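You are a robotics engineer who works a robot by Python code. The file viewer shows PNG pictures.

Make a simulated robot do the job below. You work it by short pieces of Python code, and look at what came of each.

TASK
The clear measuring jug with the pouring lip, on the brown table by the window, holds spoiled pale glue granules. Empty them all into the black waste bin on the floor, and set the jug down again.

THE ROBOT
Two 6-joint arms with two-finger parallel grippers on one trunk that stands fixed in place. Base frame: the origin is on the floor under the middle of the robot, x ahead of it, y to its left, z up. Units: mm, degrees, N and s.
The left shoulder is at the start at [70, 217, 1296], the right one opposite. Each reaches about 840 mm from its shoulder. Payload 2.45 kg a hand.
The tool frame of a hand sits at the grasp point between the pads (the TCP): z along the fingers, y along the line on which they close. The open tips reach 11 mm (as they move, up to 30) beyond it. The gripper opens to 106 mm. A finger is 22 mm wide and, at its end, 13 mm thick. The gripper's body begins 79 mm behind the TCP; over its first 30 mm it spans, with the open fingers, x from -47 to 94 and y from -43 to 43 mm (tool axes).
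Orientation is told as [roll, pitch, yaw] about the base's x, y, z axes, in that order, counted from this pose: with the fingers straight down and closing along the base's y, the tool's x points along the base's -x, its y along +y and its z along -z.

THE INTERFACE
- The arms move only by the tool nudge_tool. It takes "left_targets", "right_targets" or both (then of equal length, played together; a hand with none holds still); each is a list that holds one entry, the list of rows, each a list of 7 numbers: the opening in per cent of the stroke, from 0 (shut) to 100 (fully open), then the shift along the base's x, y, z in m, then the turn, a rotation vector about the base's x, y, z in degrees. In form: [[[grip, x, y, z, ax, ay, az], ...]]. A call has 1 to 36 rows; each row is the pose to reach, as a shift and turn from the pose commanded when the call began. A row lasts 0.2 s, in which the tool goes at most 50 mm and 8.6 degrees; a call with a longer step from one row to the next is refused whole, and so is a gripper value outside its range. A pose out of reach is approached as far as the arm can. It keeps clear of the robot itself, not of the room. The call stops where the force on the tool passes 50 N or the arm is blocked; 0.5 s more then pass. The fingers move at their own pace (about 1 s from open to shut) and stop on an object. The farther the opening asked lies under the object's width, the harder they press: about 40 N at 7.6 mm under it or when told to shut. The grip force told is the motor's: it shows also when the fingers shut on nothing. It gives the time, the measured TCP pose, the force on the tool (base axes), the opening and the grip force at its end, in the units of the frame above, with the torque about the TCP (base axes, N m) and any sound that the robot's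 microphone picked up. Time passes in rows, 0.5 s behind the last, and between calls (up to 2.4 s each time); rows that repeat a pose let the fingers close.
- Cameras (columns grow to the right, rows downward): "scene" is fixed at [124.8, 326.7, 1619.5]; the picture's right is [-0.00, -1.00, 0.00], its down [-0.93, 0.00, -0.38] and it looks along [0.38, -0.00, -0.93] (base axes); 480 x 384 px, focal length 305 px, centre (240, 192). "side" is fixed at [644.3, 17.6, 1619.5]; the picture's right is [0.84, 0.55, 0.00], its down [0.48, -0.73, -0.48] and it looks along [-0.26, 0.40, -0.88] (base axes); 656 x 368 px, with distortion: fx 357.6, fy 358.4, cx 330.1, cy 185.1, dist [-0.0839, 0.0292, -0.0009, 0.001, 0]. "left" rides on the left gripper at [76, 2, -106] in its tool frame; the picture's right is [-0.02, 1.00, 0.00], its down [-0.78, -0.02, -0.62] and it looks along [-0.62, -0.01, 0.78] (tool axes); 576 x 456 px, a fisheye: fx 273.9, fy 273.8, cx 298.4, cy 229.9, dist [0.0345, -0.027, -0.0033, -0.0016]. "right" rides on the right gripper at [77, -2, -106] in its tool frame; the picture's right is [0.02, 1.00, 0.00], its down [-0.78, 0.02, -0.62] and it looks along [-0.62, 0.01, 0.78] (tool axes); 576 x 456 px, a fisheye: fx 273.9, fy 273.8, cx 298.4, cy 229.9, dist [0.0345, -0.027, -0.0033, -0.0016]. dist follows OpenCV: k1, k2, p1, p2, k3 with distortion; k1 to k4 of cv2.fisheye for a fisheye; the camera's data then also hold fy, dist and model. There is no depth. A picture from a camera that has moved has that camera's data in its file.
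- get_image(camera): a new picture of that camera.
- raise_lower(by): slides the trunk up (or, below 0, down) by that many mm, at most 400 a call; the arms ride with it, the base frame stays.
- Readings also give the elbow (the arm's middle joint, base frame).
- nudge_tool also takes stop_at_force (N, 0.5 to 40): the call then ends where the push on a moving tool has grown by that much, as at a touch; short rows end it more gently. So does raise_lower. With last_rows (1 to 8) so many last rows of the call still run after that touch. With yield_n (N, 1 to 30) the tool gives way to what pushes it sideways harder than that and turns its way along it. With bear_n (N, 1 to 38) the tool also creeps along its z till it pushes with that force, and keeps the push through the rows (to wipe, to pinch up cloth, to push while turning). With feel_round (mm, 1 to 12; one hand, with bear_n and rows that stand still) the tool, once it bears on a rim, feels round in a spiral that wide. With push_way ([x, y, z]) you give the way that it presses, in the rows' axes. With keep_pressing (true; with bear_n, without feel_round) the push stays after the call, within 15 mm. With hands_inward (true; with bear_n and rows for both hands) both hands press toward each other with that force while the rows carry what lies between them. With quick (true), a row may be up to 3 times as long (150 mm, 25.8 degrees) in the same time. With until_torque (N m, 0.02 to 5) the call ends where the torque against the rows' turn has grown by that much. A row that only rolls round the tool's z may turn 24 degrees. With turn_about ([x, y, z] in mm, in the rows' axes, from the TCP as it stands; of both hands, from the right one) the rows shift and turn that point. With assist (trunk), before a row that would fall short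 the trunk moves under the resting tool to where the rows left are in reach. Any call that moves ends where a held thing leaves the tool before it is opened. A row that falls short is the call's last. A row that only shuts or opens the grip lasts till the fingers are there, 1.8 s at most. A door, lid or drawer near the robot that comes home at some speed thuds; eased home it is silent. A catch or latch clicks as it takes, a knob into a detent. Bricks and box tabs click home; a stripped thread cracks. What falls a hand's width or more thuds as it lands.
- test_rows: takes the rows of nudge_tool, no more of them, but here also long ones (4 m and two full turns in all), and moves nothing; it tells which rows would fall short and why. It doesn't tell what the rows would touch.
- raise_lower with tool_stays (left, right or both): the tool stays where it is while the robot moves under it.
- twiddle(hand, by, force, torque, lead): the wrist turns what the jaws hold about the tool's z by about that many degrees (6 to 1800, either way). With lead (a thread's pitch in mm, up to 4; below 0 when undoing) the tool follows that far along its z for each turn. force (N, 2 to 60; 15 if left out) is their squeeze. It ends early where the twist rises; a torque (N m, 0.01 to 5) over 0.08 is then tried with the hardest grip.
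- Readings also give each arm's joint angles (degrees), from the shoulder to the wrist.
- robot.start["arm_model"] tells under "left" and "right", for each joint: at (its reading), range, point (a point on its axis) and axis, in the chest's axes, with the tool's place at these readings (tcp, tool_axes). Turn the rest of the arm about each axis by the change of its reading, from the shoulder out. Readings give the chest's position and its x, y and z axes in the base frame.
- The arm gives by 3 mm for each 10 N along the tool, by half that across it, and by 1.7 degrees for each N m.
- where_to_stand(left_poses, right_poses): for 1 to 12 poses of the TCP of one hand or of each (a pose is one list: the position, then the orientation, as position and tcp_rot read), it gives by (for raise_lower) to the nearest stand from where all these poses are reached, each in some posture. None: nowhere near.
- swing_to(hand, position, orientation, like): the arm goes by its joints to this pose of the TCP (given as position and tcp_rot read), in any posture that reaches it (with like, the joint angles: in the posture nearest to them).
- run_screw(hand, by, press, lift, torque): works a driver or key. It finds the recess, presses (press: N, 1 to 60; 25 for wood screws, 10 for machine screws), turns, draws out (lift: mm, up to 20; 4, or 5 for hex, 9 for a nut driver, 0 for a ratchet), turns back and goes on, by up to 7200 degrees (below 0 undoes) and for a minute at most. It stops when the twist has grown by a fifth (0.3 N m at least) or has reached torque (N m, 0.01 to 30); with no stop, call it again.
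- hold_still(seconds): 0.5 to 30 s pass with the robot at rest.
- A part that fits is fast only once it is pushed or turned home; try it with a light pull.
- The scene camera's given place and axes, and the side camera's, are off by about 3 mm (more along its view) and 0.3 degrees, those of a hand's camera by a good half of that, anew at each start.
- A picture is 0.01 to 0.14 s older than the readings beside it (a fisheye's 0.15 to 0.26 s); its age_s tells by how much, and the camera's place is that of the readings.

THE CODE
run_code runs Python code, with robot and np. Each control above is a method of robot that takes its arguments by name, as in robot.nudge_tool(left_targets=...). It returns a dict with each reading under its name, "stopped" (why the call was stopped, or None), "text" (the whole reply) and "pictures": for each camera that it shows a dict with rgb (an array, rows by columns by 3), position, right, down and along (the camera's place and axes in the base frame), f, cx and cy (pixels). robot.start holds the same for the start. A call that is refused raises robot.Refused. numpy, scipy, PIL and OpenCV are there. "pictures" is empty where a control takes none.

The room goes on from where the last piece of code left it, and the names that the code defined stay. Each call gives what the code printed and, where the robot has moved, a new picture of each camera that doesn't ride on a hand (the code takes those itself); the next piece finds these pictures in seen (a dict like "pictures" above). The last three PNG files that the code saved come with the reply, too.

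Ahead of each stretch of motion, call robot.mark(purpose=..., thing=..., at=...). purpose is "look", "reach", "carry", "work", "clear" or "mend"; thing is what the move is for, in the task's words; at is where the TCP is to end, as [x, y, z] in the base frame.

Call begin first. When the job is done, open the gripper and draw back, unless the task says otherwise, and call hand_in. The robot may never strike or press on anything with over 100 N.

Request:
begin()

```text
The code runs in /workdir/runs/start0.
time_s: 0.0
left_position: [256.2, 775.0, 902.0]
left_tcp_rot: [-0.2, 0.1, 0.0]
left_wrist_force: [0.6, 0.0, 0.9]
left_wrist_torque: [-0.02, -0.02, 0.0]
left_grip_width: 106.1
left_grip_force: 0.0
left_joint angles: [1.4, 72.3, 0.0, 32.8, 79.0, -75.9, -55.6]
left_elbow: [103.1, 499.9, 1206.0]
right_position: [639.8, -215.5, 900.5]
right_tcp_rot: [-0.1, 0.1, 0.0]
right_wrist_force: [-0.4, 0.6, 0.4]
right_wrist_torque: [0.0, -0.01, -0.01]
right_grip_width: 106.2
right_grip_force: 0.0
right_joint angles: [49.1, 0.1, 0.0, 45.4, 0.1, -94.4, -0.1]
right_elbow: [315.3, -217.8, 1124.9]
trunk travel left (down, up): [-768.0, 172.0]
chest position: [4.0, 3.2, 1295.2]
chest axes: [[1.0, 0.0, -0.0027], [0.0, 1.0, -0.0019], [0.0027, 0.0019, 1.0]]
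at 0 s; pictures: scene, side
```

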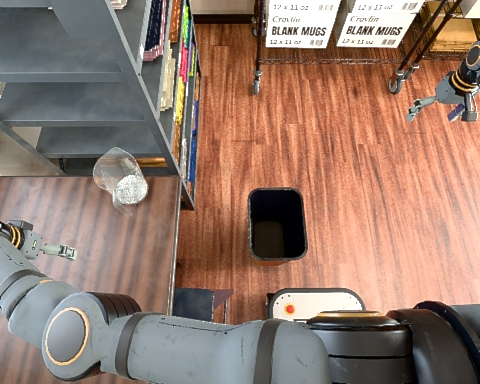

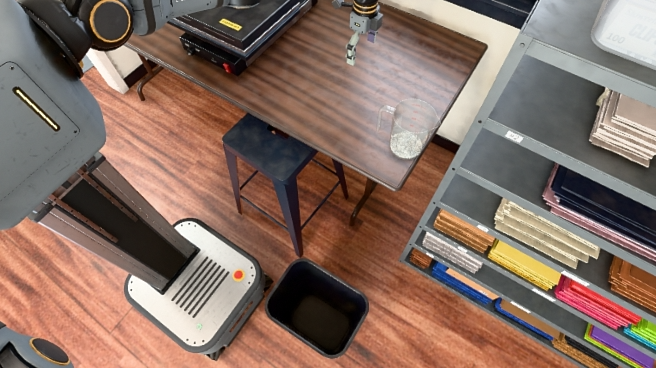

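```python
import cv2, numpy as np
from PIL import Image
print(robot.start.keys())
print(robot.start['arm_model'])
P={}
for c in ['scene','side','left','right']:
    r=robot.get_image(camera=c)
    P[c]=r['pictures'][c]
    print(c,{k:v for k,v in P[c].items() if k!='rgb'})
def crop(p,box,s,name):
    im=Image.fromarray(p['rgb']).crop(box)
    im=im.resize((im.width*s,im.height*s),Image.BICUBIC); im.save(name)
crop(P['scene'],(70,130,190,230),8,'a.png')
crop(P['side'],(355,80,475,200),8,'b.png')
crop(P['left'],(0,0,576,456),2,'c.png')
```

```text
dict_keys(['stopped', 'text', 'time_s', 'left_position', 'left_tcp_rot', 'left_wrist_force', 'left_wrist_torque', 'left_grip_width', 'left_grip_force', 'left_joint angles', 'left_elbow', 'right_position', 'right_tcp_rot', 'right_wrist_force', 'right_wrist_torque', 'right_grip_width', 'right_grip_force', 'right_joint angles', 'right_elbow', 'trunk travel left (down, up)', 'chest position', 'chest axes', 'pictures', 'arm_model'])
{'left': {'at': [1.43, 72.26, 0.0, 32.78, 78.99, -75.93, -55.63], 'range': [[-66.0, 170.0], [-23.0, 147.0], [0.0, 0.0], [2.0, 144.0], [-164.0, 164.0], [-115.0, 55.0], [-172.0, 172.0]], 'point': [[66.4, 145.2, 0.9], [66.4, 214.2, 1.0], [67.2, 299.3, -26.0], [98.5, 497.8, -88.3], [130.4, 595.8, -118.5], [250.6, 771.4, -171.1], [250.7, 771.5, -226.1]], 'axis': [[0.0, -1.0, -0.0019], [0.9996, 0.0, 0.0276], [0.0, 0.0, 0.0], [0.0263, -0.303, -0.9526], [-0.5483, -0.8012, 0.2397], [0.8255, -0.5644, 0.0018], [-0.0035, -0.002, 1.0]], 'slides': [False, False, False, False, False, False, False], 'tcp': [251.3, 771.8, -388.1], 'tool_axes': [[-1.0, -0.0003, -0.0035], [-0.0003, 1.0, 0.002], [0.0035, 0.002, -1.0]]}, 'right': {'at': [49.1, 0.1, 0.0, 45.41, 0.11, -94.41, -0.07], 'range': [[-66.0, 170.0], [-23.0, 147.0], [0.0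, 0.0], [2.0, 144.0], [-164.0, 164.0], [-115.0, 55.0], [-172.0, 172.0]], 'point': [[66.4, -150.1, 0.3], [66.4, -219.1, 0.2], [134.1, -219.2, -58.1], [311.2, -219.3, -171.6], [416.5, -219.5, -192.7], [635.0, -219.8, -174.8], [635.2, -219.6, -229.8]], 'axis': [[0.0, -1.0, -0.0019], [-0.6526, 0.0014, -0.7577], [0.0, 0.0, 0.0], [-0.0013, -1.0, -0.0007], [0.9967, -0.0014, 0.0814], [-0.0012, -1.0, -0.0027], [0.0045, 0.0027, -1.0]], 'slides': [False, False, False, False, False, False, False], 'tcp': [635.9, -219.2, -391.8], 'tool_axes': [[-1.0, 0.0, -0.0045], [0.0, 1.0, 0.0027], [0.0045, 0.0027, -1.0]]}}
scene {'position': array([ 124.8,  326.7, 1619.5]), 'right': array([-0.0035, -1.    ,  0.    ]), 'down': array([-0.926 ,  0.0033, -0.3775]), 'along': array([ 0.3775, -0.0013, -0.926 ]), 'f': 305.0, 'cx': 240.0, 'cy': 192.0, 'age_s': 0.039}
side {'position': array([ 644.3,   17.6, 1619.5]), 'right': array([0.8366, 0.5479, 0.    ]), 'down': array([ 0.4803, -0.7334, -0.4811]), 'along': array([-0.2636,  0.4024, -0.8767]), 'f': 357.6, 'cx': 330.1, 'cy': 185.1, 'fy': 358.4, 'dist': array([-0.0839,  0.0292, -0.0009,  0.001 ,  0.    ]), 'model': 'radial', 'age_s': 0.023}
left {'position': array([ 180.4,  776.8, 1008.7]), 'right': array([ 0.0212,  0.9998, -0.0023]), 'down': array([ 0.7838, -0.0151,  0.6207]), 'along': array([ 0.6205, -0.0149, -0.784 ]), 'f': 273.9, 'cx': 298.4, 'cy': 229.9, 'fy': 273.8, 'dist': array([ 0.0345, -0.027 , -0.0033, -0.0016]), 'model': 'fisheye', 'age_s': 0.257}
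right {'position': array([ 564.8, -217.7, 1007.2]), 'right': array([-2.210e-02,  9.998e-01, -8.000e-04]), 'down': array([0.7842, 0.0178, 0.6203]), 'along': array([ 0.6202,  0.013 , -0.7844]), 'f': 273.9, 'cx': 298.4, 'cy': 229.9, 'fy': 273.8, 'dist': array([ 0.0345, -0.027 , -0.0033, -0.0016]), 'model': 'fisheye', 'age_s': 0.193}
at 0 s; pictures: a.png, b.png, c.png
```

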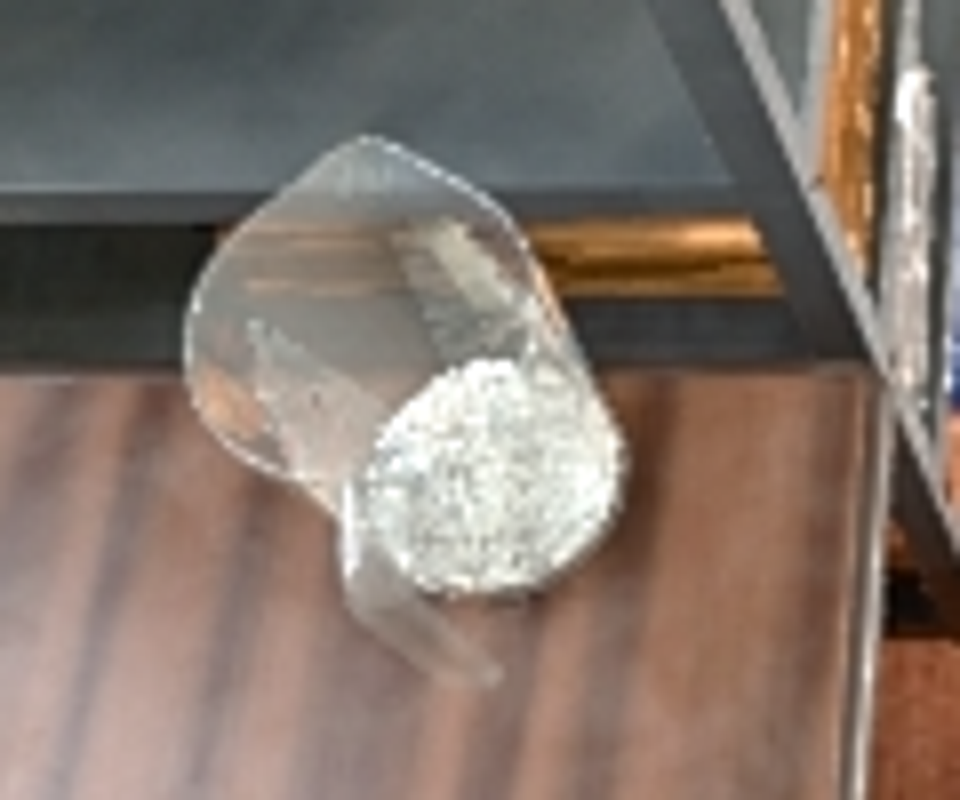

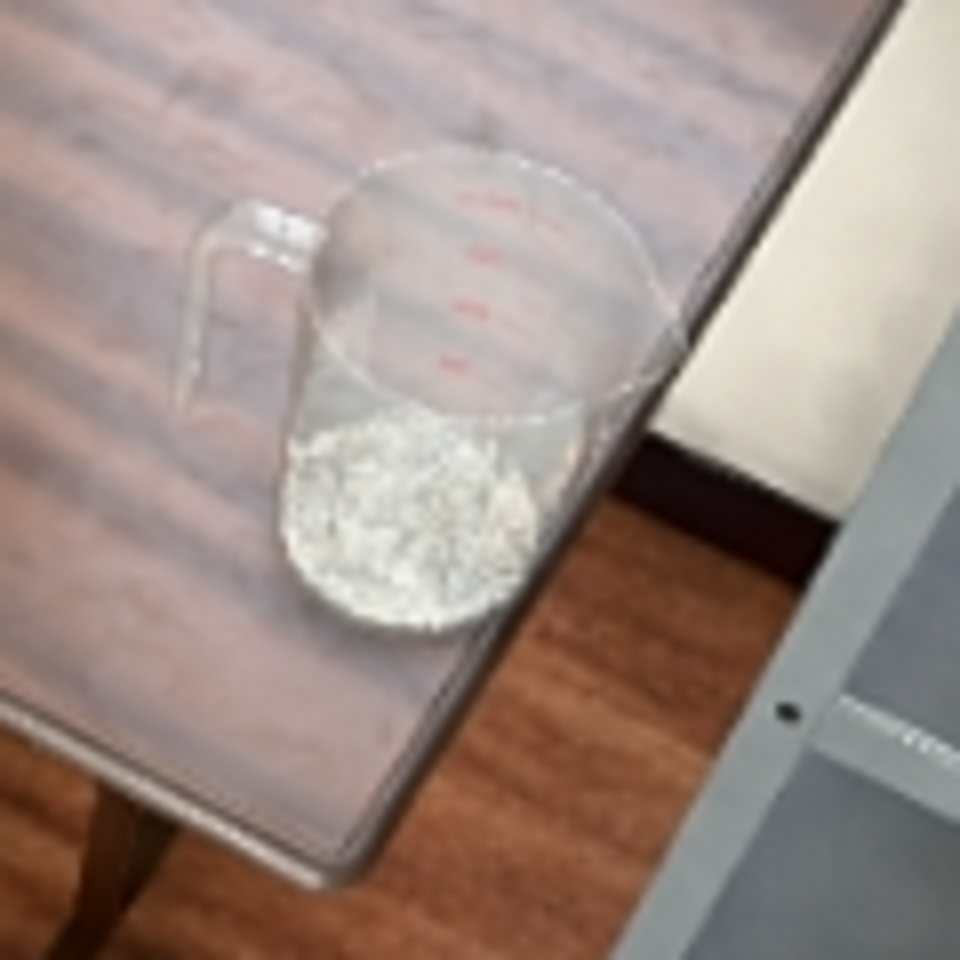

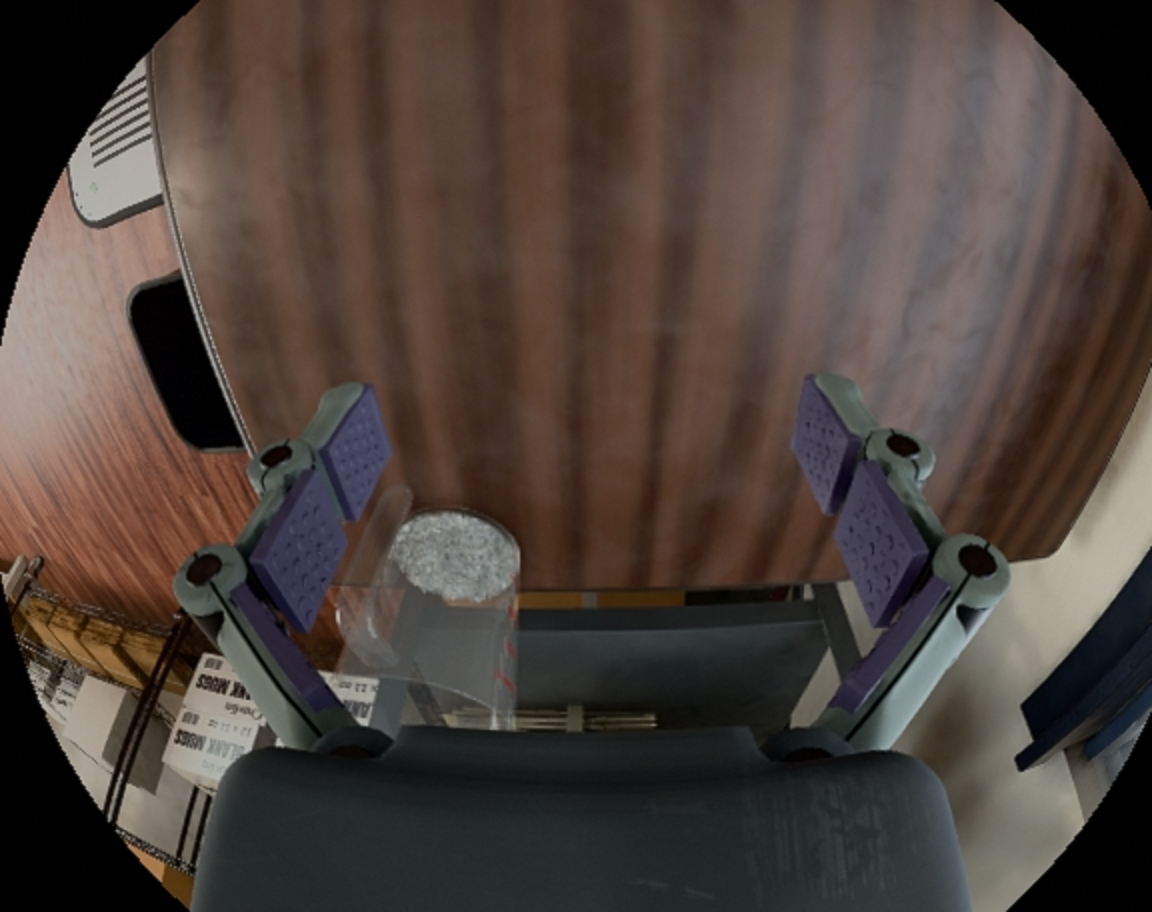

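```python
from scipy.spatial.transform import Rotation as Rot
from scipy.optimize import least_squares
def Kof(p): return np.array([[p['f'],0,p['cx']],[0,p.get('fy',p['f']),p['cy']],[0,0,1.]])
def Rof(p): return np.array([p['right'],p['down'],p['along']],float)
def ray(p,uv):
    uv=np.array(uv,float).reshape(-1,1,2)
    m=p.get('model')
    if m=='fisheye': n=cv2.fisheye.undistortPoints(uv,Kof(p),np.array(p['dist'],float))
    elif m=='radial': n=cv2.undistortPoints(uv,Kof(p),np.array(p['dist'],float))
    else: n=cv2.undistortPoints(uv,Kof(p),None)
    n=n.reshape(-1,2); d=np.c_[n,np.ones(len(n))]@Rof(p)
    d/=np.linalg.norm(d,axis=1)[:,None]
    return d[0] if len(d)==1 else d
def proj(p,X):
    X=np.array(X,float).reshape(-1,3); c=(X-p['position'])@Rof(p).T
    m=p.get('model')
    if m=='fisheye':
        r=np.hypot(c[:,0],c[:,1]); th=np.arctan2(r,c[:,2]); k=p['dist']
        td=th*(1+k[0]*th**2+k[1]*th**4+k[2]*th**6+k[3]*th**8)
        return np.c_[p['f']*td*c[:,0]/r+p['cx'],p['fy']*td*c[:,1]/r+p['cy']]
    d=np.array(p['dist'],float) if m=='radial' else None
    return cv2.projectPoints(c,np.zeros(3),np.zeros(3),Kof(p),d)[0].reshape(-1,2)
def tri(obs):
    A=np.zeros((3,3));b=np.zeros(3)
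    for p,uv in obs:
        d=ray(p,uv);M=np.eye(3)-np.outer(d,d);A+=M;b+=M@p['position']
    X=np.linalg.solve(A,b)
    return X.round(1),[np.round(proj(p,X)[0]-uv,1) for p,uv in obs]
def onz(p,uv,z):
    d=ray(p,uv);return p['position']+d*(z-p['position'][2])/d[2]
def sc(x,y): return (70+(x+.5)/8-.5,130+(y+.5)/8-.5)
def sd(x,y): return (355+(x+.5)/8-.5,80+(y+.5)/8-.5)
def lf(x,y): return ((x+.5)/2-.5,(y+.5)/2-.5)
S,D,L=P['scene'],P['side'],P['left']
print('corner',tri([(S,sc(885,372)),(D,sd(335,880))]))
print('lip',tri([(S,sc(368,136)),(D,sd(692,352))]))
print('granule c',tri([(S,sc(490,475)),(D,sd(410,520)),(L,lf(455,556))]))
print('handle end',tri([(S,sc(478,682)),(D,sd(183,420)),(L,lf(402,490))]))
print('handle top',tri([(S,sc(368,590)),(D,sd(215,225))]))
crop(S,(230,170,330,280),8,'a.png')
crop(D,(255,245,385,368),7,'b.png')
crop(L,(150,225,280,375),7,'c.png')
```

```text
corner (array([542.1, 516.5, 731.6]), [array([0.2, 0.2]), array([ 0.3, -0.2])])
lip (array([565.1, 672.6, 878.4]), [array([0.1, 0.1]), array([ 0.1, -0. ])])
granule c (array([492.7, 663.9, 736.7]), [array([1.2, 1. ]), array([-0.3, -0.1]), array([2.4, 2.7])])
handle end (array([403.3, 648.3, 756. ]), [array([1.9, 0.5]), array([ 0.5, -1.1]), array([1.7, 0.6])])
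handle top (array([401.7, 652.8, 858.5]), [array([1.1, 0.7]), array([ 1. , -0.8])])
at 0 s; pictures: a.png, b.png, c.png
```

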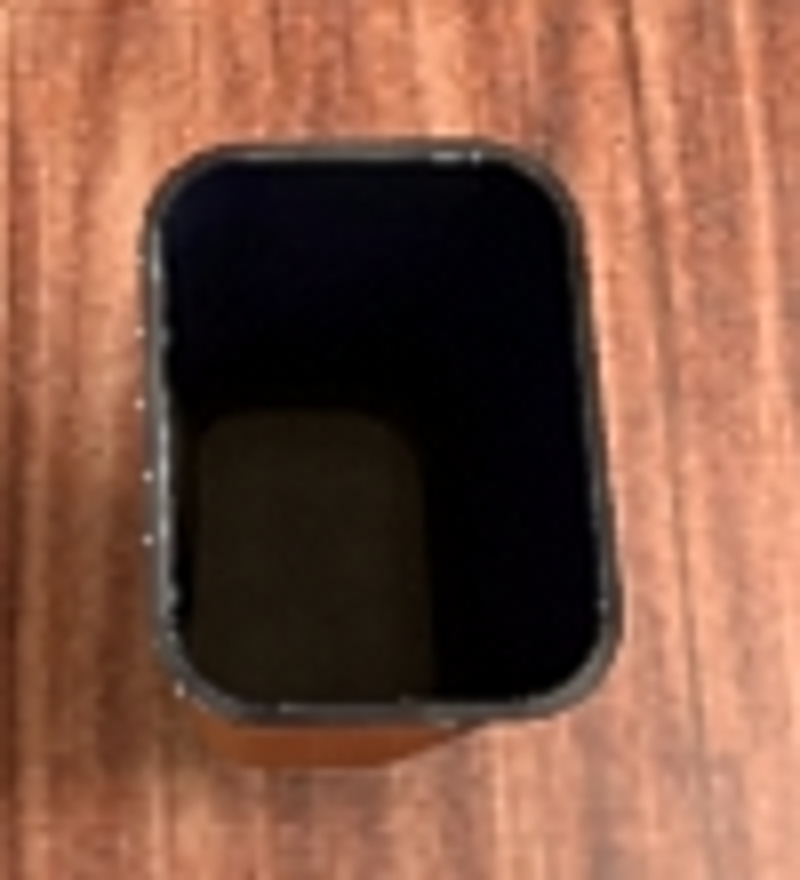

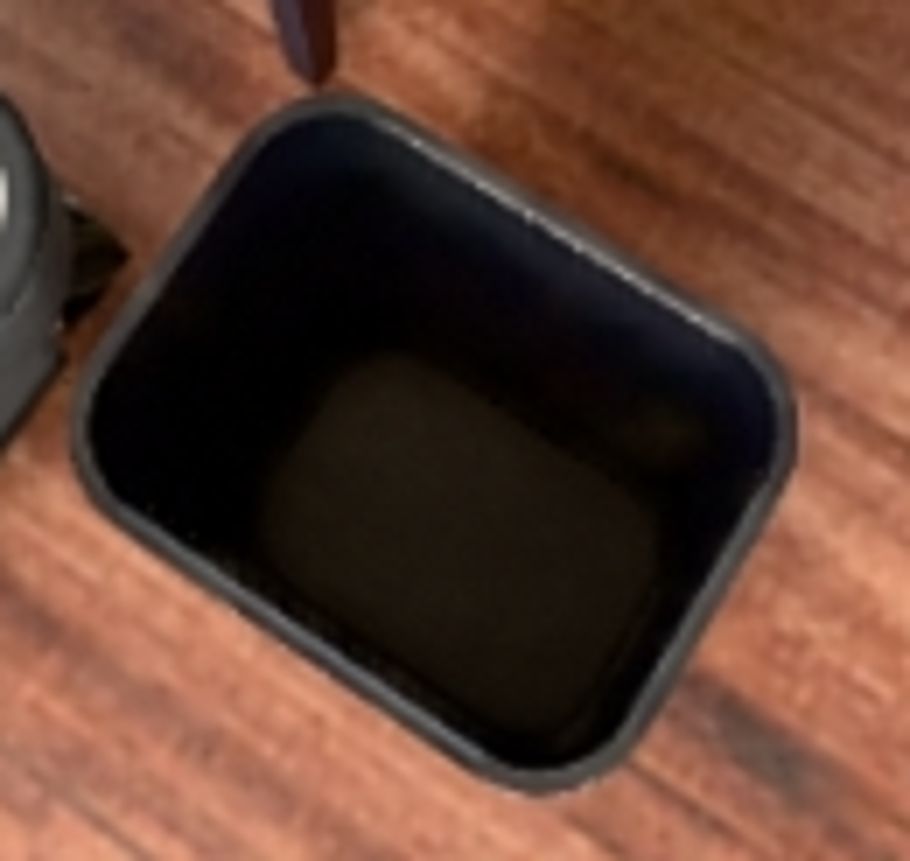

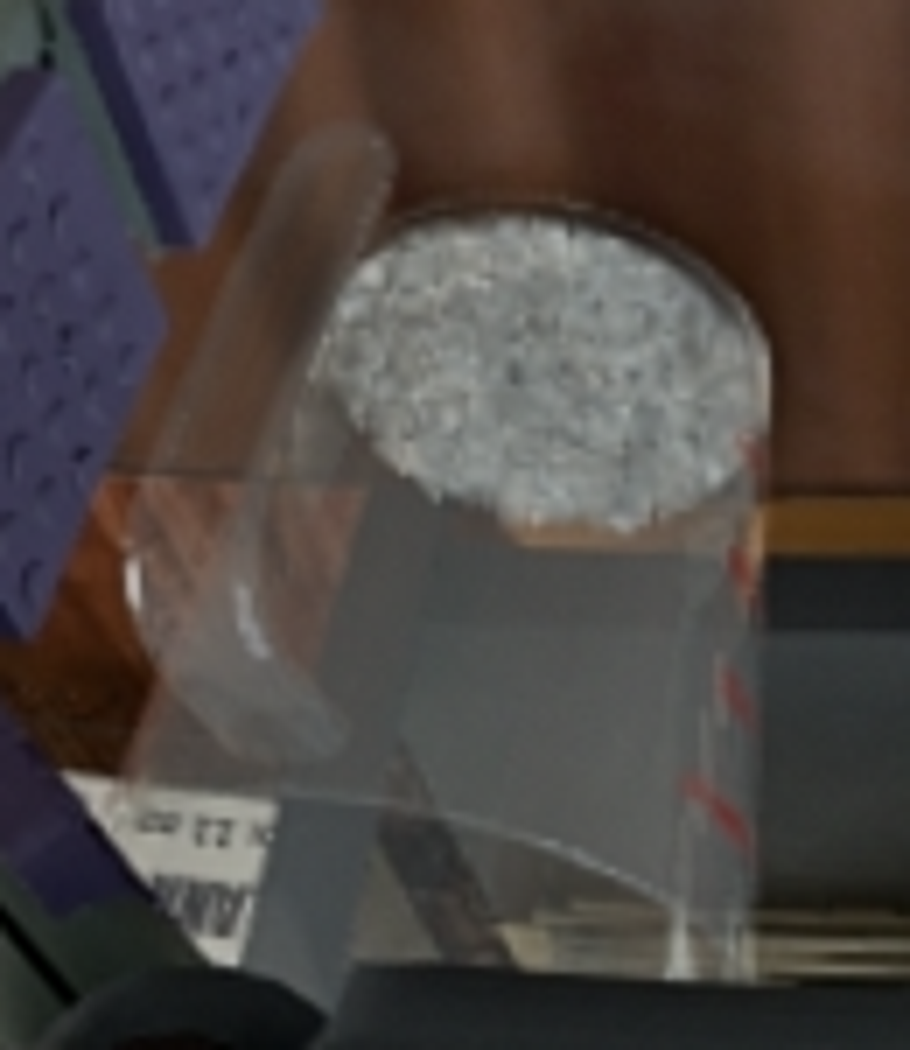

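```python
def lf2(x,y): return (150+(x+.5)/7-.5,225+(y+.5)/7-.5)
rimS=[sc(*q) for q in [(186,350),(195,300),(222,250),(200,415),(240,458),(285,478),(525,250),(535,300)]]
rimD=[sd(*q) for q in [(312,290),(325,225),(365,175),(420,150),(470,146),(520,158),(580,190),(330,345),(380,390),(440,415),(500,422),(560,414)]]
rimL=[lf2(*q) for q in [(130,790),(280,795),(400,805),(500,830),(600,868),(670,905)]]
def res(v):
    out=[]
    for p,pts in [(S,rimS),(D,rimD),(L,rimL)]:
        for uv in pts:
            X=onz(p,uv,v[2]);out.append(np.hypot(*(X[:2]-v[:2]))-v[3])
    return out
f=least_squares(res,[495,663,878,55]);print(f.x,np.round(f.fun,1))
baseS=[sc(*q) for q in [(628,460),(610,530),(560,580),(490,598),(430,590)]]
baseD=[sd(*q) for q in [(280,520),(300,580),(350,620),(420,635),(490,615)]]
baseL=[lf2(*q) for q in [(400,220),(500,198),(600,208),(700,260),(760,330)]]
def res2(v):
    out=[]
    for p,pts in [(S,baseS),(D,baseD),(L,baseL)]:
        for uv in pts:
            X=onz(p,uv,v[2]);out.append(np.hypot(*(X[:2]-v[:2]))-v[3])
    return out
f2=least_squares(res2,[495,663,732,45]);print(f2.x,np.round(f2.fun,1))
# bin
def sb(x,y): return (230+(x+.5)/8-.5,170+(y+.5)/8-.5)
def db(x,y): return (255+(x+.5)/7-.5,245+(y+.5)/7-.5)
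bS=[sb(*q) for q in [(250,143),(350,140),(470,140),(555,172),(585,250),(603,420),(622,600),(595,688),(500,720),(380,724),(260,725),(178,695),(150,600),(145,420),(141,250),(168,175)]]
bD=[db(*q) for q in [(330,88),(420,125),(560,205),(720,308),(785,375),(793,460),(720,610),(640,745),(550,797),(470,775),(300,655),(130,545),(72,440),(95,360),(170,250),(255,125)]]
def rr(X,v):
    c,s=np.cos(v[5]),np.sin(v[5]);d=X[:2]-v[:2];q=np.abs([c*d[0]+s*d[1],-s*d[0]+c*d[1]])-(v[3:5]-v[6])
    return np.linalg.norm(np.maximum(q,0))+min(max(q),0)-v[6]
fb=least_squares(lambda v:[rr(onz(p,uv,v[2]),v) for p,pts in [(S,bS),(D,bD)] for uv in pts],[480,160,350,160,120,0,50]);print(fb.x,np.round(fb.fun,1))
# table edges
for uv in [(0,177),(60,177),(175,177),(180,190),(173,300)]: print('tab S',onz(S,uv,732).round())
for uv in [(487,44),(396,190),(128,45),(260,115)]: print('tab D',onz(D,uv,732).round())
crop(S,(0,0,480,384),3,'a.png');crop(D,(0,0,656,368),2,'b.png');crop(P['right'],(0,0,576,456),2,'c.png')
```

```text
[492.20163547 664.13741659 873.67523719  59.22872578] [ 1.2  2.1  3.3  0.7 -0.6 -1.7 -0.7 -2.3 -1.8 -3.4 -1.2  0.8  1.2 -0.5
 -2.6  0.7  0.6  0.1 -0.7 -0.7  7.9  1.   1.2 -0.1 -1.8 -2.9]
[492.0121238  663.8814734  726.09003602  46.11983213] [ 2.  -1.6 -2.5 -2.9  1.  -0.1 -0.8 -1.2 -0.9  0.9  4.6  1.8  1.2 -0.7
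 -0.8]
[4.88169019e+02 1.74149367e+02 3.96323279e+02 1.56286549e+02
 1.19837323e+02 1.68073716e-02 5.63462628e+01] [ 1.1  1.8  0.5  0.9 -0.9 -0.8 -0.7 -0.5 -0.1  0.6  0.   3.3 -0.3 -0.5
 -1.2 -0.6  2.2 -1.2  1.8  0.2 -2.3 -2.6  0.6 -0.3  0.1  0.9 -0.2  2.7
 -2.  -1.8 -1.1  0.8]
tab S [ 541. 1095.  732.]
tab S [541. 902. 732.]
tab S [539. 534. 732.]
tab S [494. 514. 732.]
tab S [167. 511. 732.]
tab D [ 539. 1246.  732.]
tab D [541. 513. 732.]
tab D [-590.  509.  732.]
tab D [ 51. 515. 732.]
at 0 s; pictures: a.png, b.png, c.png
```

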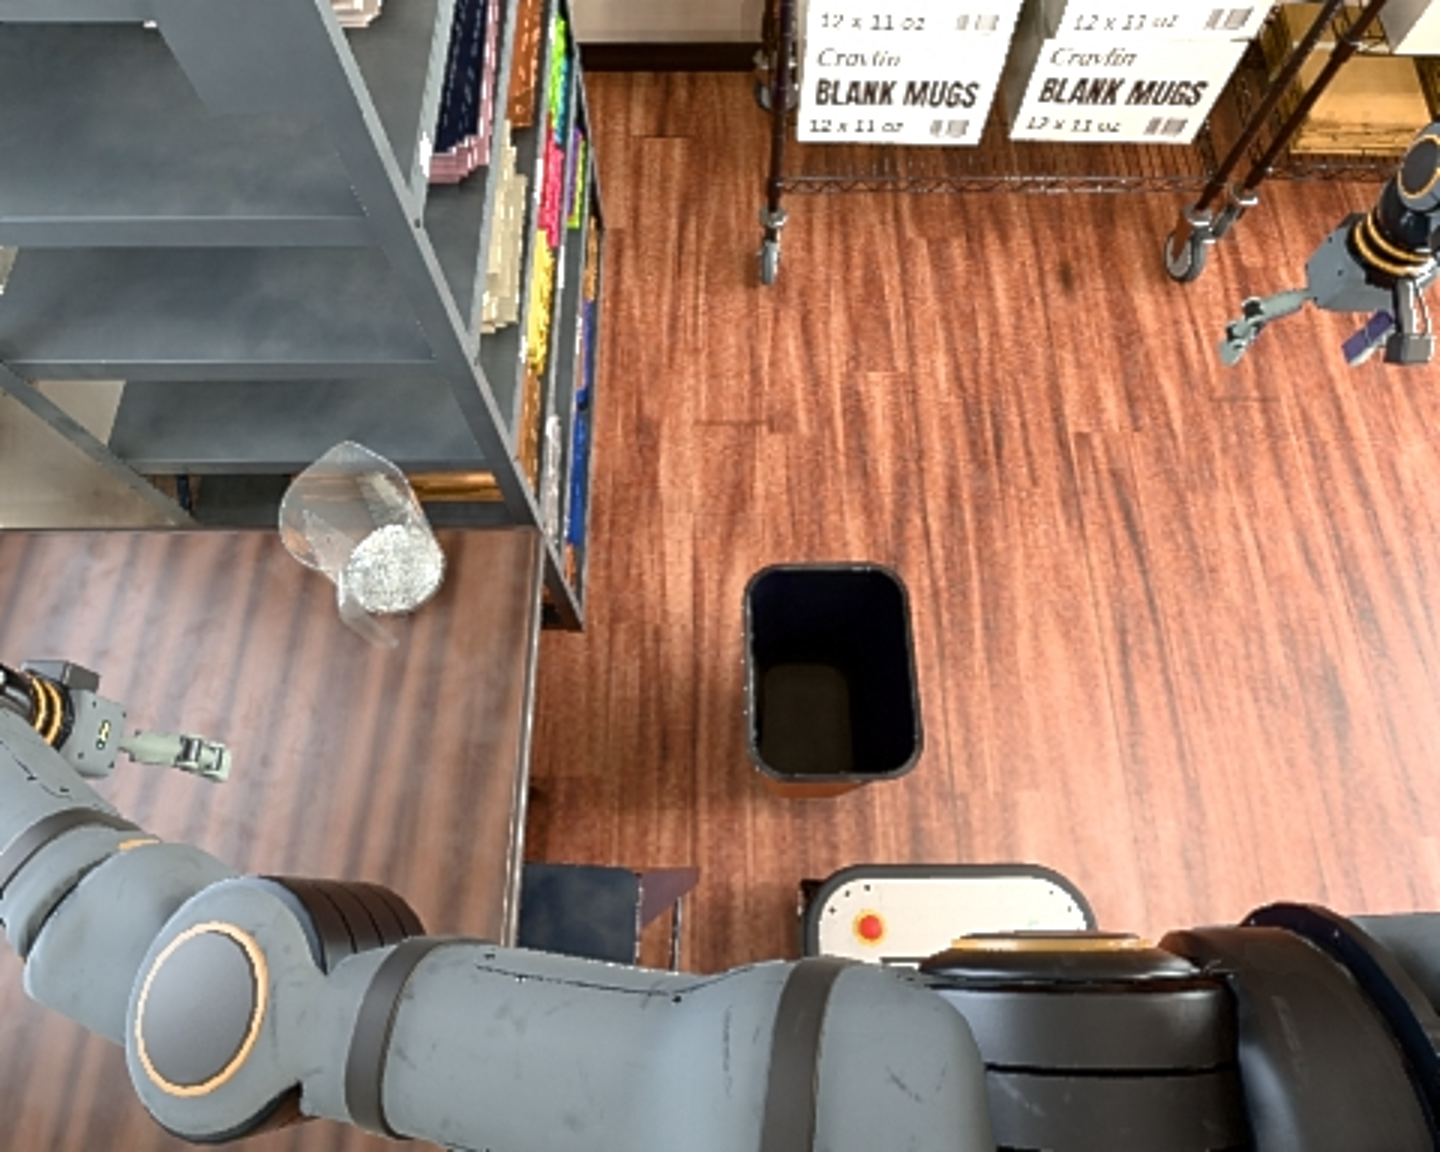

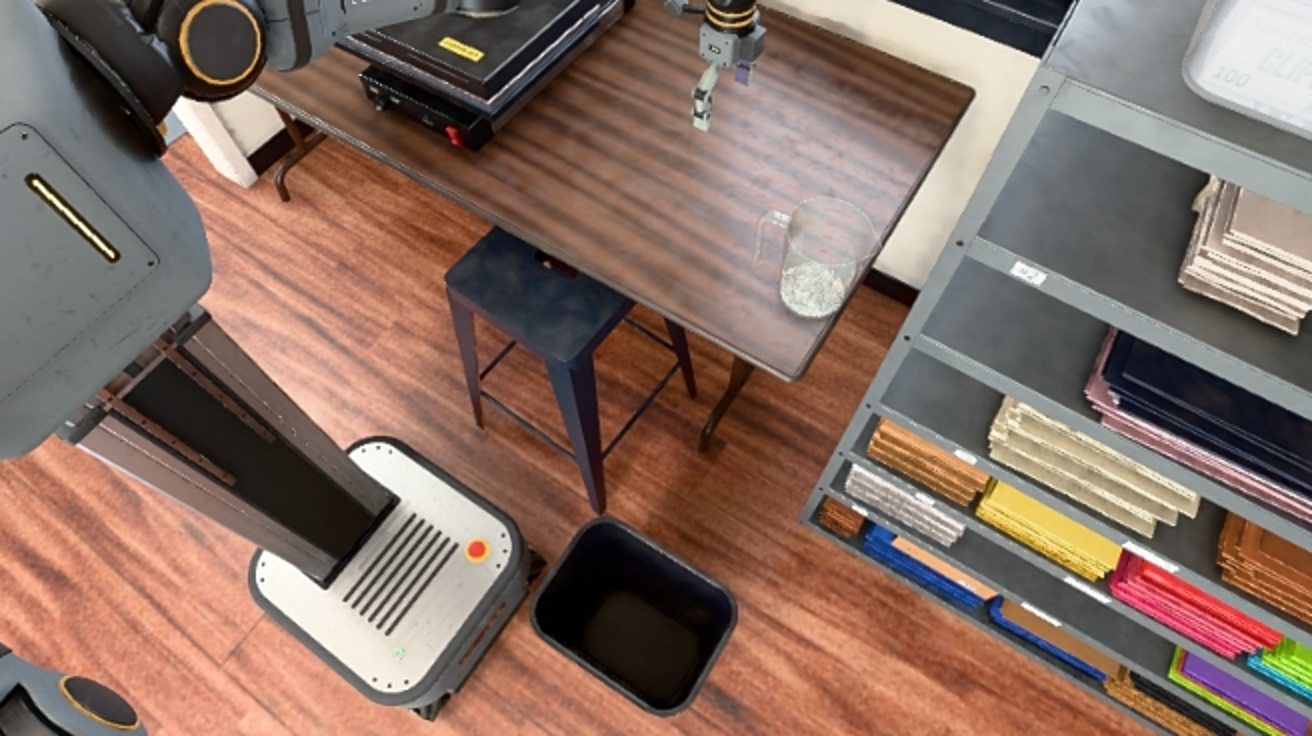

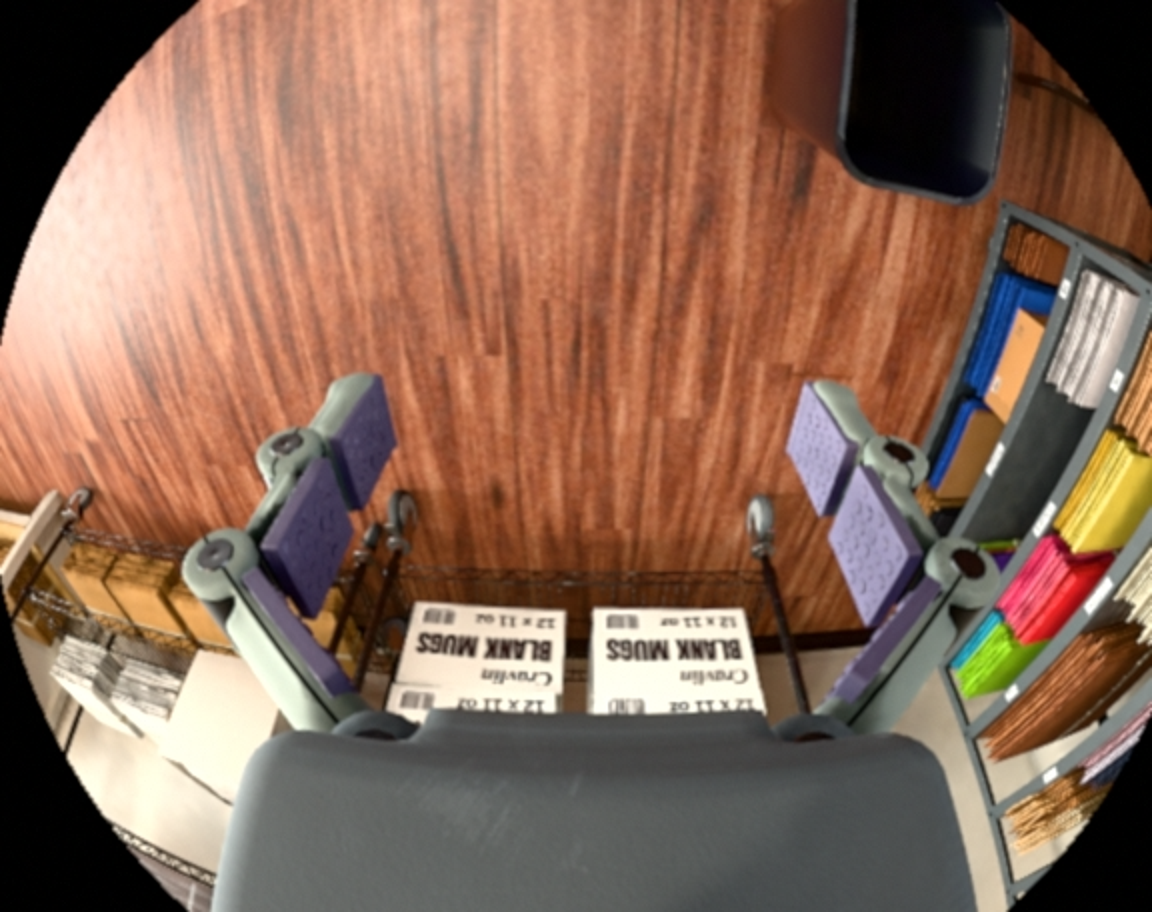

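```python
AM=robot.start['arm_model']['left']
CH0=np.array(robot.start['chest position']);CA=np.array(robot.start['chest axes'])
R0=np.diag([-1.,1,-1])
def rpy2R(r): return Rot.from_euler('xyz',r,degrees=True).as_matrix()@R0
def R2rpy(R): return Rot.from_matrix(R@R0.T).as_euler('xyz',degrees=True)
PT=np.array(AM['point']);AX=np.array(AM['axis']);AT=np.array(AM['at']);RG=np.array(AM['range'])
def fk(q,dz=0):
    R=np.eye(3);t=np.zeros(3);pts=[]
    for i in range(7):
        pts.append(R@PT[i]+t)
        if i==2: continue
        Ri=Rot.from_rotvec(AX[i]/np.linalg.norm(AX[i])*np.radians(q[i]-AT[i])).as_matrix()
        t=R@(PT[i]-Ri@PT[i])+t;R=R@Ri
    p=R@np.array(AM['tcp'])+t;Rt=R@np.array(AM['tool_axes']).T
    o=CH0+[0,0,dz]
    return CA.T@p+o,CA.T@Rt,np.array(pts)@CA+o
print(fk(AT))
IDX=[0,1,3,4,5,6]
def ik(p,R,q0,dz=0):
    def r(v):
        q=np.zeros(7);q[IDX]=v;pp,RR,_=fk(q,dz)
        return np.r_[pp-p,Rot.from_matrix(RR@R.T).as_rotvec()*300]
    s=least_squares(r,np.clip(np.array(q0)[IDX],RG[IDX,0]+.01,RG[IDX,1]-.01),bounds=(RG[IDX,0],RG[IDX,1]),max_nfev=40)
    q=np.zeros(7);q[IDX]=s.x;return q,np.linalg.norm(s.fun)
# pads
p0=np.array(robot.start['left_position']);Rs=rpy2R(robot.start['left_tcp_rot'])
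for uv,y in [((368,384),-53),((392,450),-53),((352,520),-53),((320,452),-53),((810,375),53),((791,440),53),((830,513),53),((862,440),53)]:
    d=Rs.T@ray(L,lf(*uv));o=Rs.T@(L['position']-p0);print(uv,(o+d*(y-o[1])/d[1]).round(1))
# shelf post
def s3(x,y): return ((x+.5)/3-.5,(y+.5)/3-.5)
print('shelf foot',onz(S,s3(582,628),0),onz(D,lf(802,522),0))
print('stool',tri([(S,s3(640,872)),(D,lf(568,366))]))
```

```text
(array([254.25213, 774.26261, 904.95507]), array([[-1.00000945e+00, -2.94600000e-04,  8.00000000e-04],
       [-3.06650000e-04,  1.00000380e+00,  1.00000000e-04],
       [-7.99430000e-04,  1.00810000e-04, -1.00001325e+00]]), array([[  70.40243,  148.40171, 1295.64484],
       [  70.4027 ,  217.4019 , 1295.61374],
       [  71.1298 ,  302.4506 , 1268.44989],
       [ 102.26159,  500.83223, 1205.68823],
       [ 134.08005,  598.77485, 1175.2159 ],
       [ 254.13803,  774.27491, 1121.95772],
       [ 254.08953,  774.27041, 1066.95726]]))
(368, 384) [ 16.6 -53.   -1.8]
(392, 450) [ -4.7 -53.    0.8]
(352, 520) [ -1.6 -53.  -28.1]
(320, 452) [ 18.1 -53.  -29.6]
(810, 375) [11.4 53.   7.3]
(791, 440) [-10.8  53.   10.2]
(830, 513) [ -8.   53.  -21.7]
(862, 440) [ 15.1  53.  -24.9]
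shelf foot [6.82996423e+02 5.84571560e+02 2.27373675e-13] [652.37164807 605.55100568   0.        ]
stool (array([202.5, 413.2, 591.3]), [array([0., 0.]), array([0., 0.])])
at 0 s; pictures: none, as the robot has not moved
```

```python
C=np.array([492.1,664.,0]);psi=np.radians(8.)
u=np.array([np.cos(psi),np.sin(psi),0]);n=np.array([-np.sin(psi),np.cos(psi),0])
def onplane(p,uv,o,nn):
    d=ray(p,uv);return p['position']+d*((o-p['position'])@nn)/(d@nn)
for off,pts in [(-10,[(305,265),(255,247),(220,243),(207,270),(195,350),(183,425)]),(10,[(325,222),(255,203),(225,205),(198,240),(185,320),(175,390)])]:
    for q in pts:
        X=onplane(D,sd(*q),C+off*n,n);print(off,q,round((X-C)@u,1),round(X[2],1))
print('left cam on plane r=-91')
for q in [(285,165),(220,300),(160,450),(130,560),(393,165),(330,320),(265,480),(240,600),(360,122)]:
    X=onplane(L,lf2(*q),C-91*u,u);print(q,round((X-C)@n,1),round(X[2],1))
print('scene')
for q in [(345,600),(390,645),(440,683),(500,672),(450,620),(400,570)]:
    X=onplane(S,sc(*q),C-91*u,u);print(q,round((X-C)@n,1),round(X[2],1))

def Rz(a): return Rot.from_euler('z',a,degrees=True).as_matrix()
def Ry(a): return Rot.from_euler('y',a,degrees=True).as_matrix()
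def toolR(yaw,down): return Rz(yaw)@Ry(down-90)@R0
for al in [10,20,30,40]:
    Rg=toolR(8,al);pg=C-91*u+[0,0,825]-12*Rg[:,2]
    for dz in [0,-100,-200]:
        q,e=ik(pg,Rg,AT,dz);print(al,dz,q.round(),round(e,1),fk(q,dz)[2][3].round())
```

```text
-10 (305, 265) -57.4 863.5
-10 (255, 247) -75.7 863.6
-10 (220, 243) -87.9 859.5
-10 (207, 270) -90.7 843.8
-10 (195, 350) -89.7 800.1
-10 (183, 425) -88.9 755.9
10 (325, 222) -57.6 864.6
10 (255, 203) -82.9 861.9
10 (225, 205) -93.3 855.8
10 (198, 240) -100.6 833.7
10 (185, 320) -100.1 789.4
10 (175, 390) -99.1 748.2
left cam on plane r=-91
(285, 165) -19.7 759.8
(220, 300) -21.5 794.4
(160, 450) -21.4 828.2
(130, 560) -19.1 850.6
(393, 165) 3.9 763.5
(330, 320) 2.7 801.6
(265, 480) 1.0 835.6
(240, 600) 3.7 858.6
(360, 122) -6.9 749.8
scene
(345, 600) 12.0 858.4
(390, 645) 13.9 812.9
(440, 683) 11.8 769.0
(500, 672) -10.9 772.0
(450, 620) -12.2 828.5
(400, 570) -12.9 877.2
10 0 [  14.   44.    0.    2.  164.  -67. -132.] 29.6 [ 151.  424. 1095.]
10 -100 [  15.   50.    0.    2.  164.  -74. -127.] 73.5 [ 150.  445. 1019.]
10 -200 [  20.   58.    0.    2.  157.  -79. -117.] 118.9 [152. 471. 960.]
20 0 [   5.   46.    0.   16.  164.  -56. -126.] 39.8 [ 116.  431. 1091.]
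20 -100 [  -8.   59.    0.   37.  164.  -48. -108.] 86.8 [  77.  471. 1038.]
20 -200 [-10.  70.   0.  39. 164. -53. -97.] 124.2 [ 82. 497. 990.]
30 0 [ -21.   56.    0.   54.  164.  -27. -106.] 28.5 [  40.  465. 1131.]
30 -100 [-25.  69.   0.  58. 164. -28. -93.] 75.4 [  53.  496. 1088.]
30 -200 [-23.  79.   0.  51. 164. -42. -84.] 117.9 [  77.  510. 1034.]
40 0 [-34.  66.   0.  67. 164. -15. -94.] 5.7 [  29.  490. 1179.]
40 -100 [-36.  79.   0.  66. 164. -21. -81.] 62.7 [  62.  510. 1134.]
40 -200 [-32.  88.   0.  54. 164. -40. -74.] 110.6 [  91.  515. 1072.]
at 0 s; pictures: none, as the robot has not moved
```

```python
AXn=AX/np.maximum(np.linalg.norm(AX,axis=1),1e-9)[:,None]
KX=[np.array([[0,-a[2],a[1]],[a[2],0,-a[0]],[-a[1],a[0],0]]) for a in AXn];KX2=[k@k for k in KX]
TCPm=np.array(AM['tcp']);TA=np.array(AM['tool_axes']).T;I3=np.eye(3)
def fk(q,dz=0):
    R=I3;t=np.zeros(3);pts=[]
    for i in range(7):
        pts.append(R@PT[i]+t)
        if i==2: continue
        a=np.radians(q[i]-AT[i]);Ri=I3+np.sin(a)*KX[i]+(1-np.cos(a))*KX2[i]
        t=R@(PT[i]-Ri@PT[i])+t;R=R@Ri
    o=CH0+[0,0,dz]
    return CA.T@(R@TCPm+t)+o,CA.T@R@TA,np.array(pts)@CA+o
def ik(p,R,q0,dz=0):
    def r(v):
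        q=np.zeros(7);q[IDX]=v;pp,RR,_=fk(q,dz)
        return np.r_[pp-p,(RR-R).ravel()*200]
    s=least_squares(r,np.clip(np.array(q0)[IDX],RG[IDX,0]+.01,RG[IDX,1]-.01),bounds=(RG[IDX,0],RG[IDX,1]),max_nfev=40)
    q=np.zeros(7);q[IDX]=s.x;return q,np.linalg.norm(s.fun)
def allik(p,R,dz):
    out=[]
    for j5 in (-120,0,120):
        for j6 in (-50,30):
            for j7 in (-90,90):
                q,e=ik(p,R,[0,40,0,50,j5,j6,j7],dz)
                if e<1 and not any(np.abs(q-o).max()<3 for o in out): out.append(q)
    return out
for al in [20,30,40,50,60,70]:
    Rg=toolR(10,al);pg=np.array([398,647,825])-12*Rg[:,2]
    for dz in [50,0,-100,-200]:
        print(al,dz,[q.round().astype(int).tolist() for q in allik(pg,Rg,dz)])
```

```text
20 50 [[-14, 44, 0, 40, 3, 38, 45]]
20 0 [[-30, 54, 0, 60, -154, -30, -145], [-30, 54, 0, 60, 26, 30, 35]]
20 -100 []
20 -200 []
30 50 [[-21, 50, 0, 53, -4, 25, 58]]
30 0 [[-36, 62, 0, 68, -152, -19, -139], [-36, 62, 0, 68, 28, 19, 41]]
30 -100 []
30 -200 []
40 50 [[-24, 55, 0, 59, -32, 17, 90], [-24, 55, 0, 59, 148, -17, -90]]
40 0 [[-41, 70, 0, 72, -164, -11, -119], [-40, 70, 0, 72, 13, 11, 64]]
40 -100 []
40 -200 []
50 50 [[-22, 58, 0, 62, -72, 21, 131], [-22, 58, 0, 62, 108, -21, -49]]
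50 0 [[-40, 75, 0, 73, -47, 11, 128], [-40, 75, 0, 73, 133, -11, -52]]
50 -100 []
50 -200 []
60 50 [[-17, 59, 0, 61, -93, 33, 150], [-17, 59, 0, 61, 87, -33, -30]]
60 0 [[-32, 74, 0, 72, -80, 26, 158], [-32, 74, 0, 72, 99, -26, -22]]
60 -100 []
60 -200 []
70 50 [[-6, 57, 0, 57, -107, 48, 155], [-6, 57, 0, 57, 73, -48, -25]]
70 0 [[-18, 68, 0, 67, -97, 46, 163], [-18, 68, 0, 67, 83, -46, -17]]
70 -100 []
70 -200 []
at 0 s; pictures: none, as the robot has not moved
```

```python
H=np.array([398.,647,822])
for al in [40,45,50,55]:
    Rg=toolR(10,al);pg=H-12*Rg[:,2]
    for dz in [60,90,120]:
        o=[]
        for p in [pg-70*Rg[:,2],pg,pg+[0,0,40]]:
            q,e=ik(p,Rg,[-20,55,0,60,100,-25,-40],dz);o.append((q[IDX].round().astype(int).tolist(),round(e)))
        print(al,dz,o)
LIPJ=np.array([169.,0,55])   # lip from handle point, jug axes
def pourpose(lip,beta,th,al):
    RJ=Rz(beta)@Ry(th);Rt=toolR(beta,al+th)
    return np.array(lip)-RJ@LIPJ-12*Rt[:,2],Rt
al=48
for beta in [90,110,130,150]:
    for dz in [-220,-300]:
        q=np.array([20,0,0,40,0,-50,-90.]);print('beta',beta,dz)
        for th in [60,75,90,110,130,145]:
            p,R=pourpose([500,155,430],beta,th,al);q,e=ik(p,R,q,dz);pts=fk(q,dz)[2]
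            print('   ',th,q[IDX].round().astype(int),round(e),'elbow',pts[3].round(),'wrist',pts[5].round())
```

```text
40 60 [([-36, 63, 65, 164, -17, -96], 36), ([-20, 52, 55, 145, -19, -91], 0), ([-32, 62, 67, 162, -13, -95], 0)]
40 90 [([-33, 58, 62, 164, -18, -101], 20), ([-11, 46, 44, 141, -25, -96], 0), ([-23, 54, 58, 147, -18, -90], 0)]
40 120 [([-29, 52, 57, 164, -20, -107], 6), ([2, 41, 24, 140, -33, -108], 0), ([-14, 48, 48, 142, -23, -94], 0)]
45 60 [([-41, 69, 71, 164, -12, -89], 24), ([-20, 54, 57, 125, -19, -70], 0), ([-32, 64, 68, 136, -13, -67], 0)]
45 90 [([-39, 63, 69, 164, -13, -94], 7), ([-12, 48, 47, 124, -24, -79], 0), ([-23, 56, 60, 126, -18, -68], 0)]
45 120 [([-32, 56, 62, 151, -16, -91], 0), ([0, 43, 31, 127, -29, -92], 0), ([-14, 50, 51, 124, -22, -75], 0)]
50 60 [([-47, 76, 74, 164, -10, -81], 15), ([-19, 55, 58, 107, -22, -52], 0), ([-31, 66, 69, 114, -17, -45], 0)]
50 90 [([-42, 69, 72, 149, -10, -74], 0), ([-11, 49, 49, 108, -25, -62], 0), ([-22, 58, 61, 108, -21, -49], 0)]
50 120 [([-31, 59, 65, 127, -16, -64], 0), ([-1, 44, 35, 112, -29, -76], 0), ([-14, 51, 52, 107, -24, -58], 0)]
55 60 [([-53, 83, 76, 164, -9, -73], 9), ([-17, 56, 59, 95, -27, -40], 0), ([-28, 66, 68, 100, -23, -31], 0)]
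55 90 [([-41, 71, 72, 121, -14, -44], 0), ([-9, 50, 49, 95, -29, -50], 0), ([-19, 58, 61, 95, -27, -38], 0)]
55 120 [([-30, 61, 65, 107, -20, -44], 0), ([0, 45, 36, 98, -31, -63], 0), ([-12, 52, 53, 94, -29, -46], 0)]
beta 90 -220
    60 [  52  -12    2 -164   55  -90] 73 elbow [319. 155. 921.] wrist [557.  86. 713.]
    75 [  51   -6    2 -144   55 -107] 102 elbow [319. 189. 913.] wrist [558. 157. 696.]
    90 [  48    0    2 -124   55 -122] 133 elbow [311. 218. 899.] wrist [540. 218. 669.]
    110 [  44    5    2 -105   55 -133] 187 elbow [298. 243. 883.] wrist [509. 272. 639.]
    130 [  41    9    2  -91   55 -138] 249 elbow [285. 262. 872.] wrist [479. 310. 617.]
    145 [ -14   29   82  -57   55 -107] 232 elbow [ 37. 361. 815.] wrist [328. 396. 678.]
beta 90 -300
    60 [  38  -18    2  -85    0 -172] 278 elbow [267. 125. 790.] wrist [441.  25. 536.]
    75 [  56   -8    2 -146   55 -102] 159 elbow [332. 178. 856.] wrist [588. 136. 662.]
    90 [  53   -1    2 -127   55 -116] 189 elbow [327. 210. 842.] wrist [576. 201. 635.]
    110 [  50    4    2 -107   55 -128] 232 elbow [316. 239. 826.] wrist [549. 262. 603.]
    130 [  46    8    2  -91   55 -132] 281 elbow [302. 260. 812.] wrist [519. 306. 576.]
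    145 [ -18   40   93  -46   55 -103] 205 elbow [ 28. 408. 769.] wrist [333. 416. 661.]
beta 110 -220
    60 [  41  -23    2  -61  -26 -172] 190 elbow [274. 101. 890.] wrist [457. -25. 654.]
    75 [  54   -4    2 -141   55  -92] 89 elbow [327. 199. 923.] wrist [576. 179. 717.]
    90 [  48    3    2 -115   55 -114] 112 elbow [311. 233. 899.] wrist [540. 250. 670.]
    110 [  41    7    2  -91   55 -133] 153 elbow [288. 254. 874.] wrist [486. 294. 621.]
    130 [ -14   26   82  -63   55 -109] 103 elbow [ 35. 348. 809.] wrist [326. 379. 670.]
    145 [ -16   27   79  -49   55 -117] 156 elbow [ 23. 351. 812.] wrist [299. 391. 647.]
beta 110 -300
    60 [  47  -23    2  -57  -29 -172] 232 elbow [290. 101. 829.] wrist [494. -25. 612.]
    75 [  59   -6    2 -145   55  -86] 138 elbow [339. 188. 868.] wrist [606. 157. 687.]
    90 [  54    1    2 -120   55 -107] 167 elbow [329. 225. 846.] wrist [581. 233. 643.]
    110 [  47    7    2  -94   55 -126] 204 elbow [308. 251. 817.] wrist [532. 288. 586.]
    130 [ -17   35   93  -55   55 -103] 77 elbow [ 30. 390. 755.] wrist [337. 398. 652.]
    145 [ -20   35   89  -40   55 -113] 125 elbow [ 15. 389. 757.] wrist [308. 409. 620.]
beta 130 -220
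    60 [  49  -22    2  -41  -37 -172] 140 elbow [300. 108. 918.] wrist [516. -10. 708.]
    75 [  45  -16    2  -44  -14 -172] 179 elbow [293. 136. 893.] wrist [499.  47. 659.]
    90 [  48    6    2 -106   55 -108] 122 elbow [309. 249. 898.] wrist [533. 284. 667.]
    110 [  37    8    2  -73   55 -137] 139 elbow [272. 260. 859.] wrist [450. 306. 592.]
    130 [ -14   21   75  -52   55 -121] 25 elbow [ 30. 326. 800.] wrist [299. 367. 624.]
    145 [ -20   21   75  -38   55 -131] 89 elbow [  6. 326. 804.] wrist [258. 366. 606.]
beta 130 -300
    60 [  58  -23    2  -34  -49 -172] 169 elbow [318. 101. 875.] wrist [560. -25. 701.]
    75 [  57  -22    2  -35  -39 -172] 219 elbow [318. 107. 869.] wrist [559. -13. 690.]
    90 [  55    5    2 -115   55  -97] 168 elbow [330. 241. 850.] wrist [584. 267. 650.]
    110 [  44    8    2  -79   55 -129] 196 elbow [295. 260. 803.] wrist [502. 307. 558.]
    130 [ -18   29   88  -48   53 -114] 0 elbow [ 17. 361. 739.] wrist [310. 381. 603.]
    145 [ -24   28   86  -32   55 -128] 55 elbow [ -8. 357. 743.] wrist [266. 382. 572.]
beta 150 -220
    60 [  54  -16    2  -25  -42 -172] 87 elbow [320. 134. 934.] wrist [562.  44. 738.]
    75 [  51  -14    2  -27  -27 -172] 136 elbow [314. 146. 918.] wrist [548.  68. 708.]
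    90 [  45    5    2  -95   40 -105] 149 elbow [301. 241. 886.] wrist [515. 268. 645.]
    110 [ -19    9   97 -105   29  -75] 0 elbow [  1. 266. 789.] wrist [311. 264. 693.]
    130 [ -23   13   81  -38   43 -138] 0 elbow [-15. 284. 797.] wrist [244. 303. 603.]
    145 [ -23   12   72  -25   55 -150] 42 elbow [-16. 280. 796.] wrist [210. 306. 566.]
beta 150 -300
    60 [  63  -18    2  -21  -55 -172] 112 elbow [336. 125. 893.] wrist [601.  25. 737.]
    75 [  62  -17    2  -22  -45 -172] 172 elbow [336. 132. 888.] wrist [601.  40. 726.]
    90 [  56    7    2 -114   52  -85] 192 elbow [331. 252. 854.] wrist [586. 290. 658.]
    110 [  37    7    2  -54   55 -142] 208 elbow [272. 255. 778.] wrist [450. 296. 510.]
    130 [ -31   19  102  -41   31 -127] 0 elbow [-49. 314. 739.] wrist [244. 303. 603.]
    145 [ -28   16   84  -22   55 -148] 5 elbow [-38. 300. 729.] wrist [213. 318. 526.]
at 0 s; pictures: none, as the robot has not moved
```

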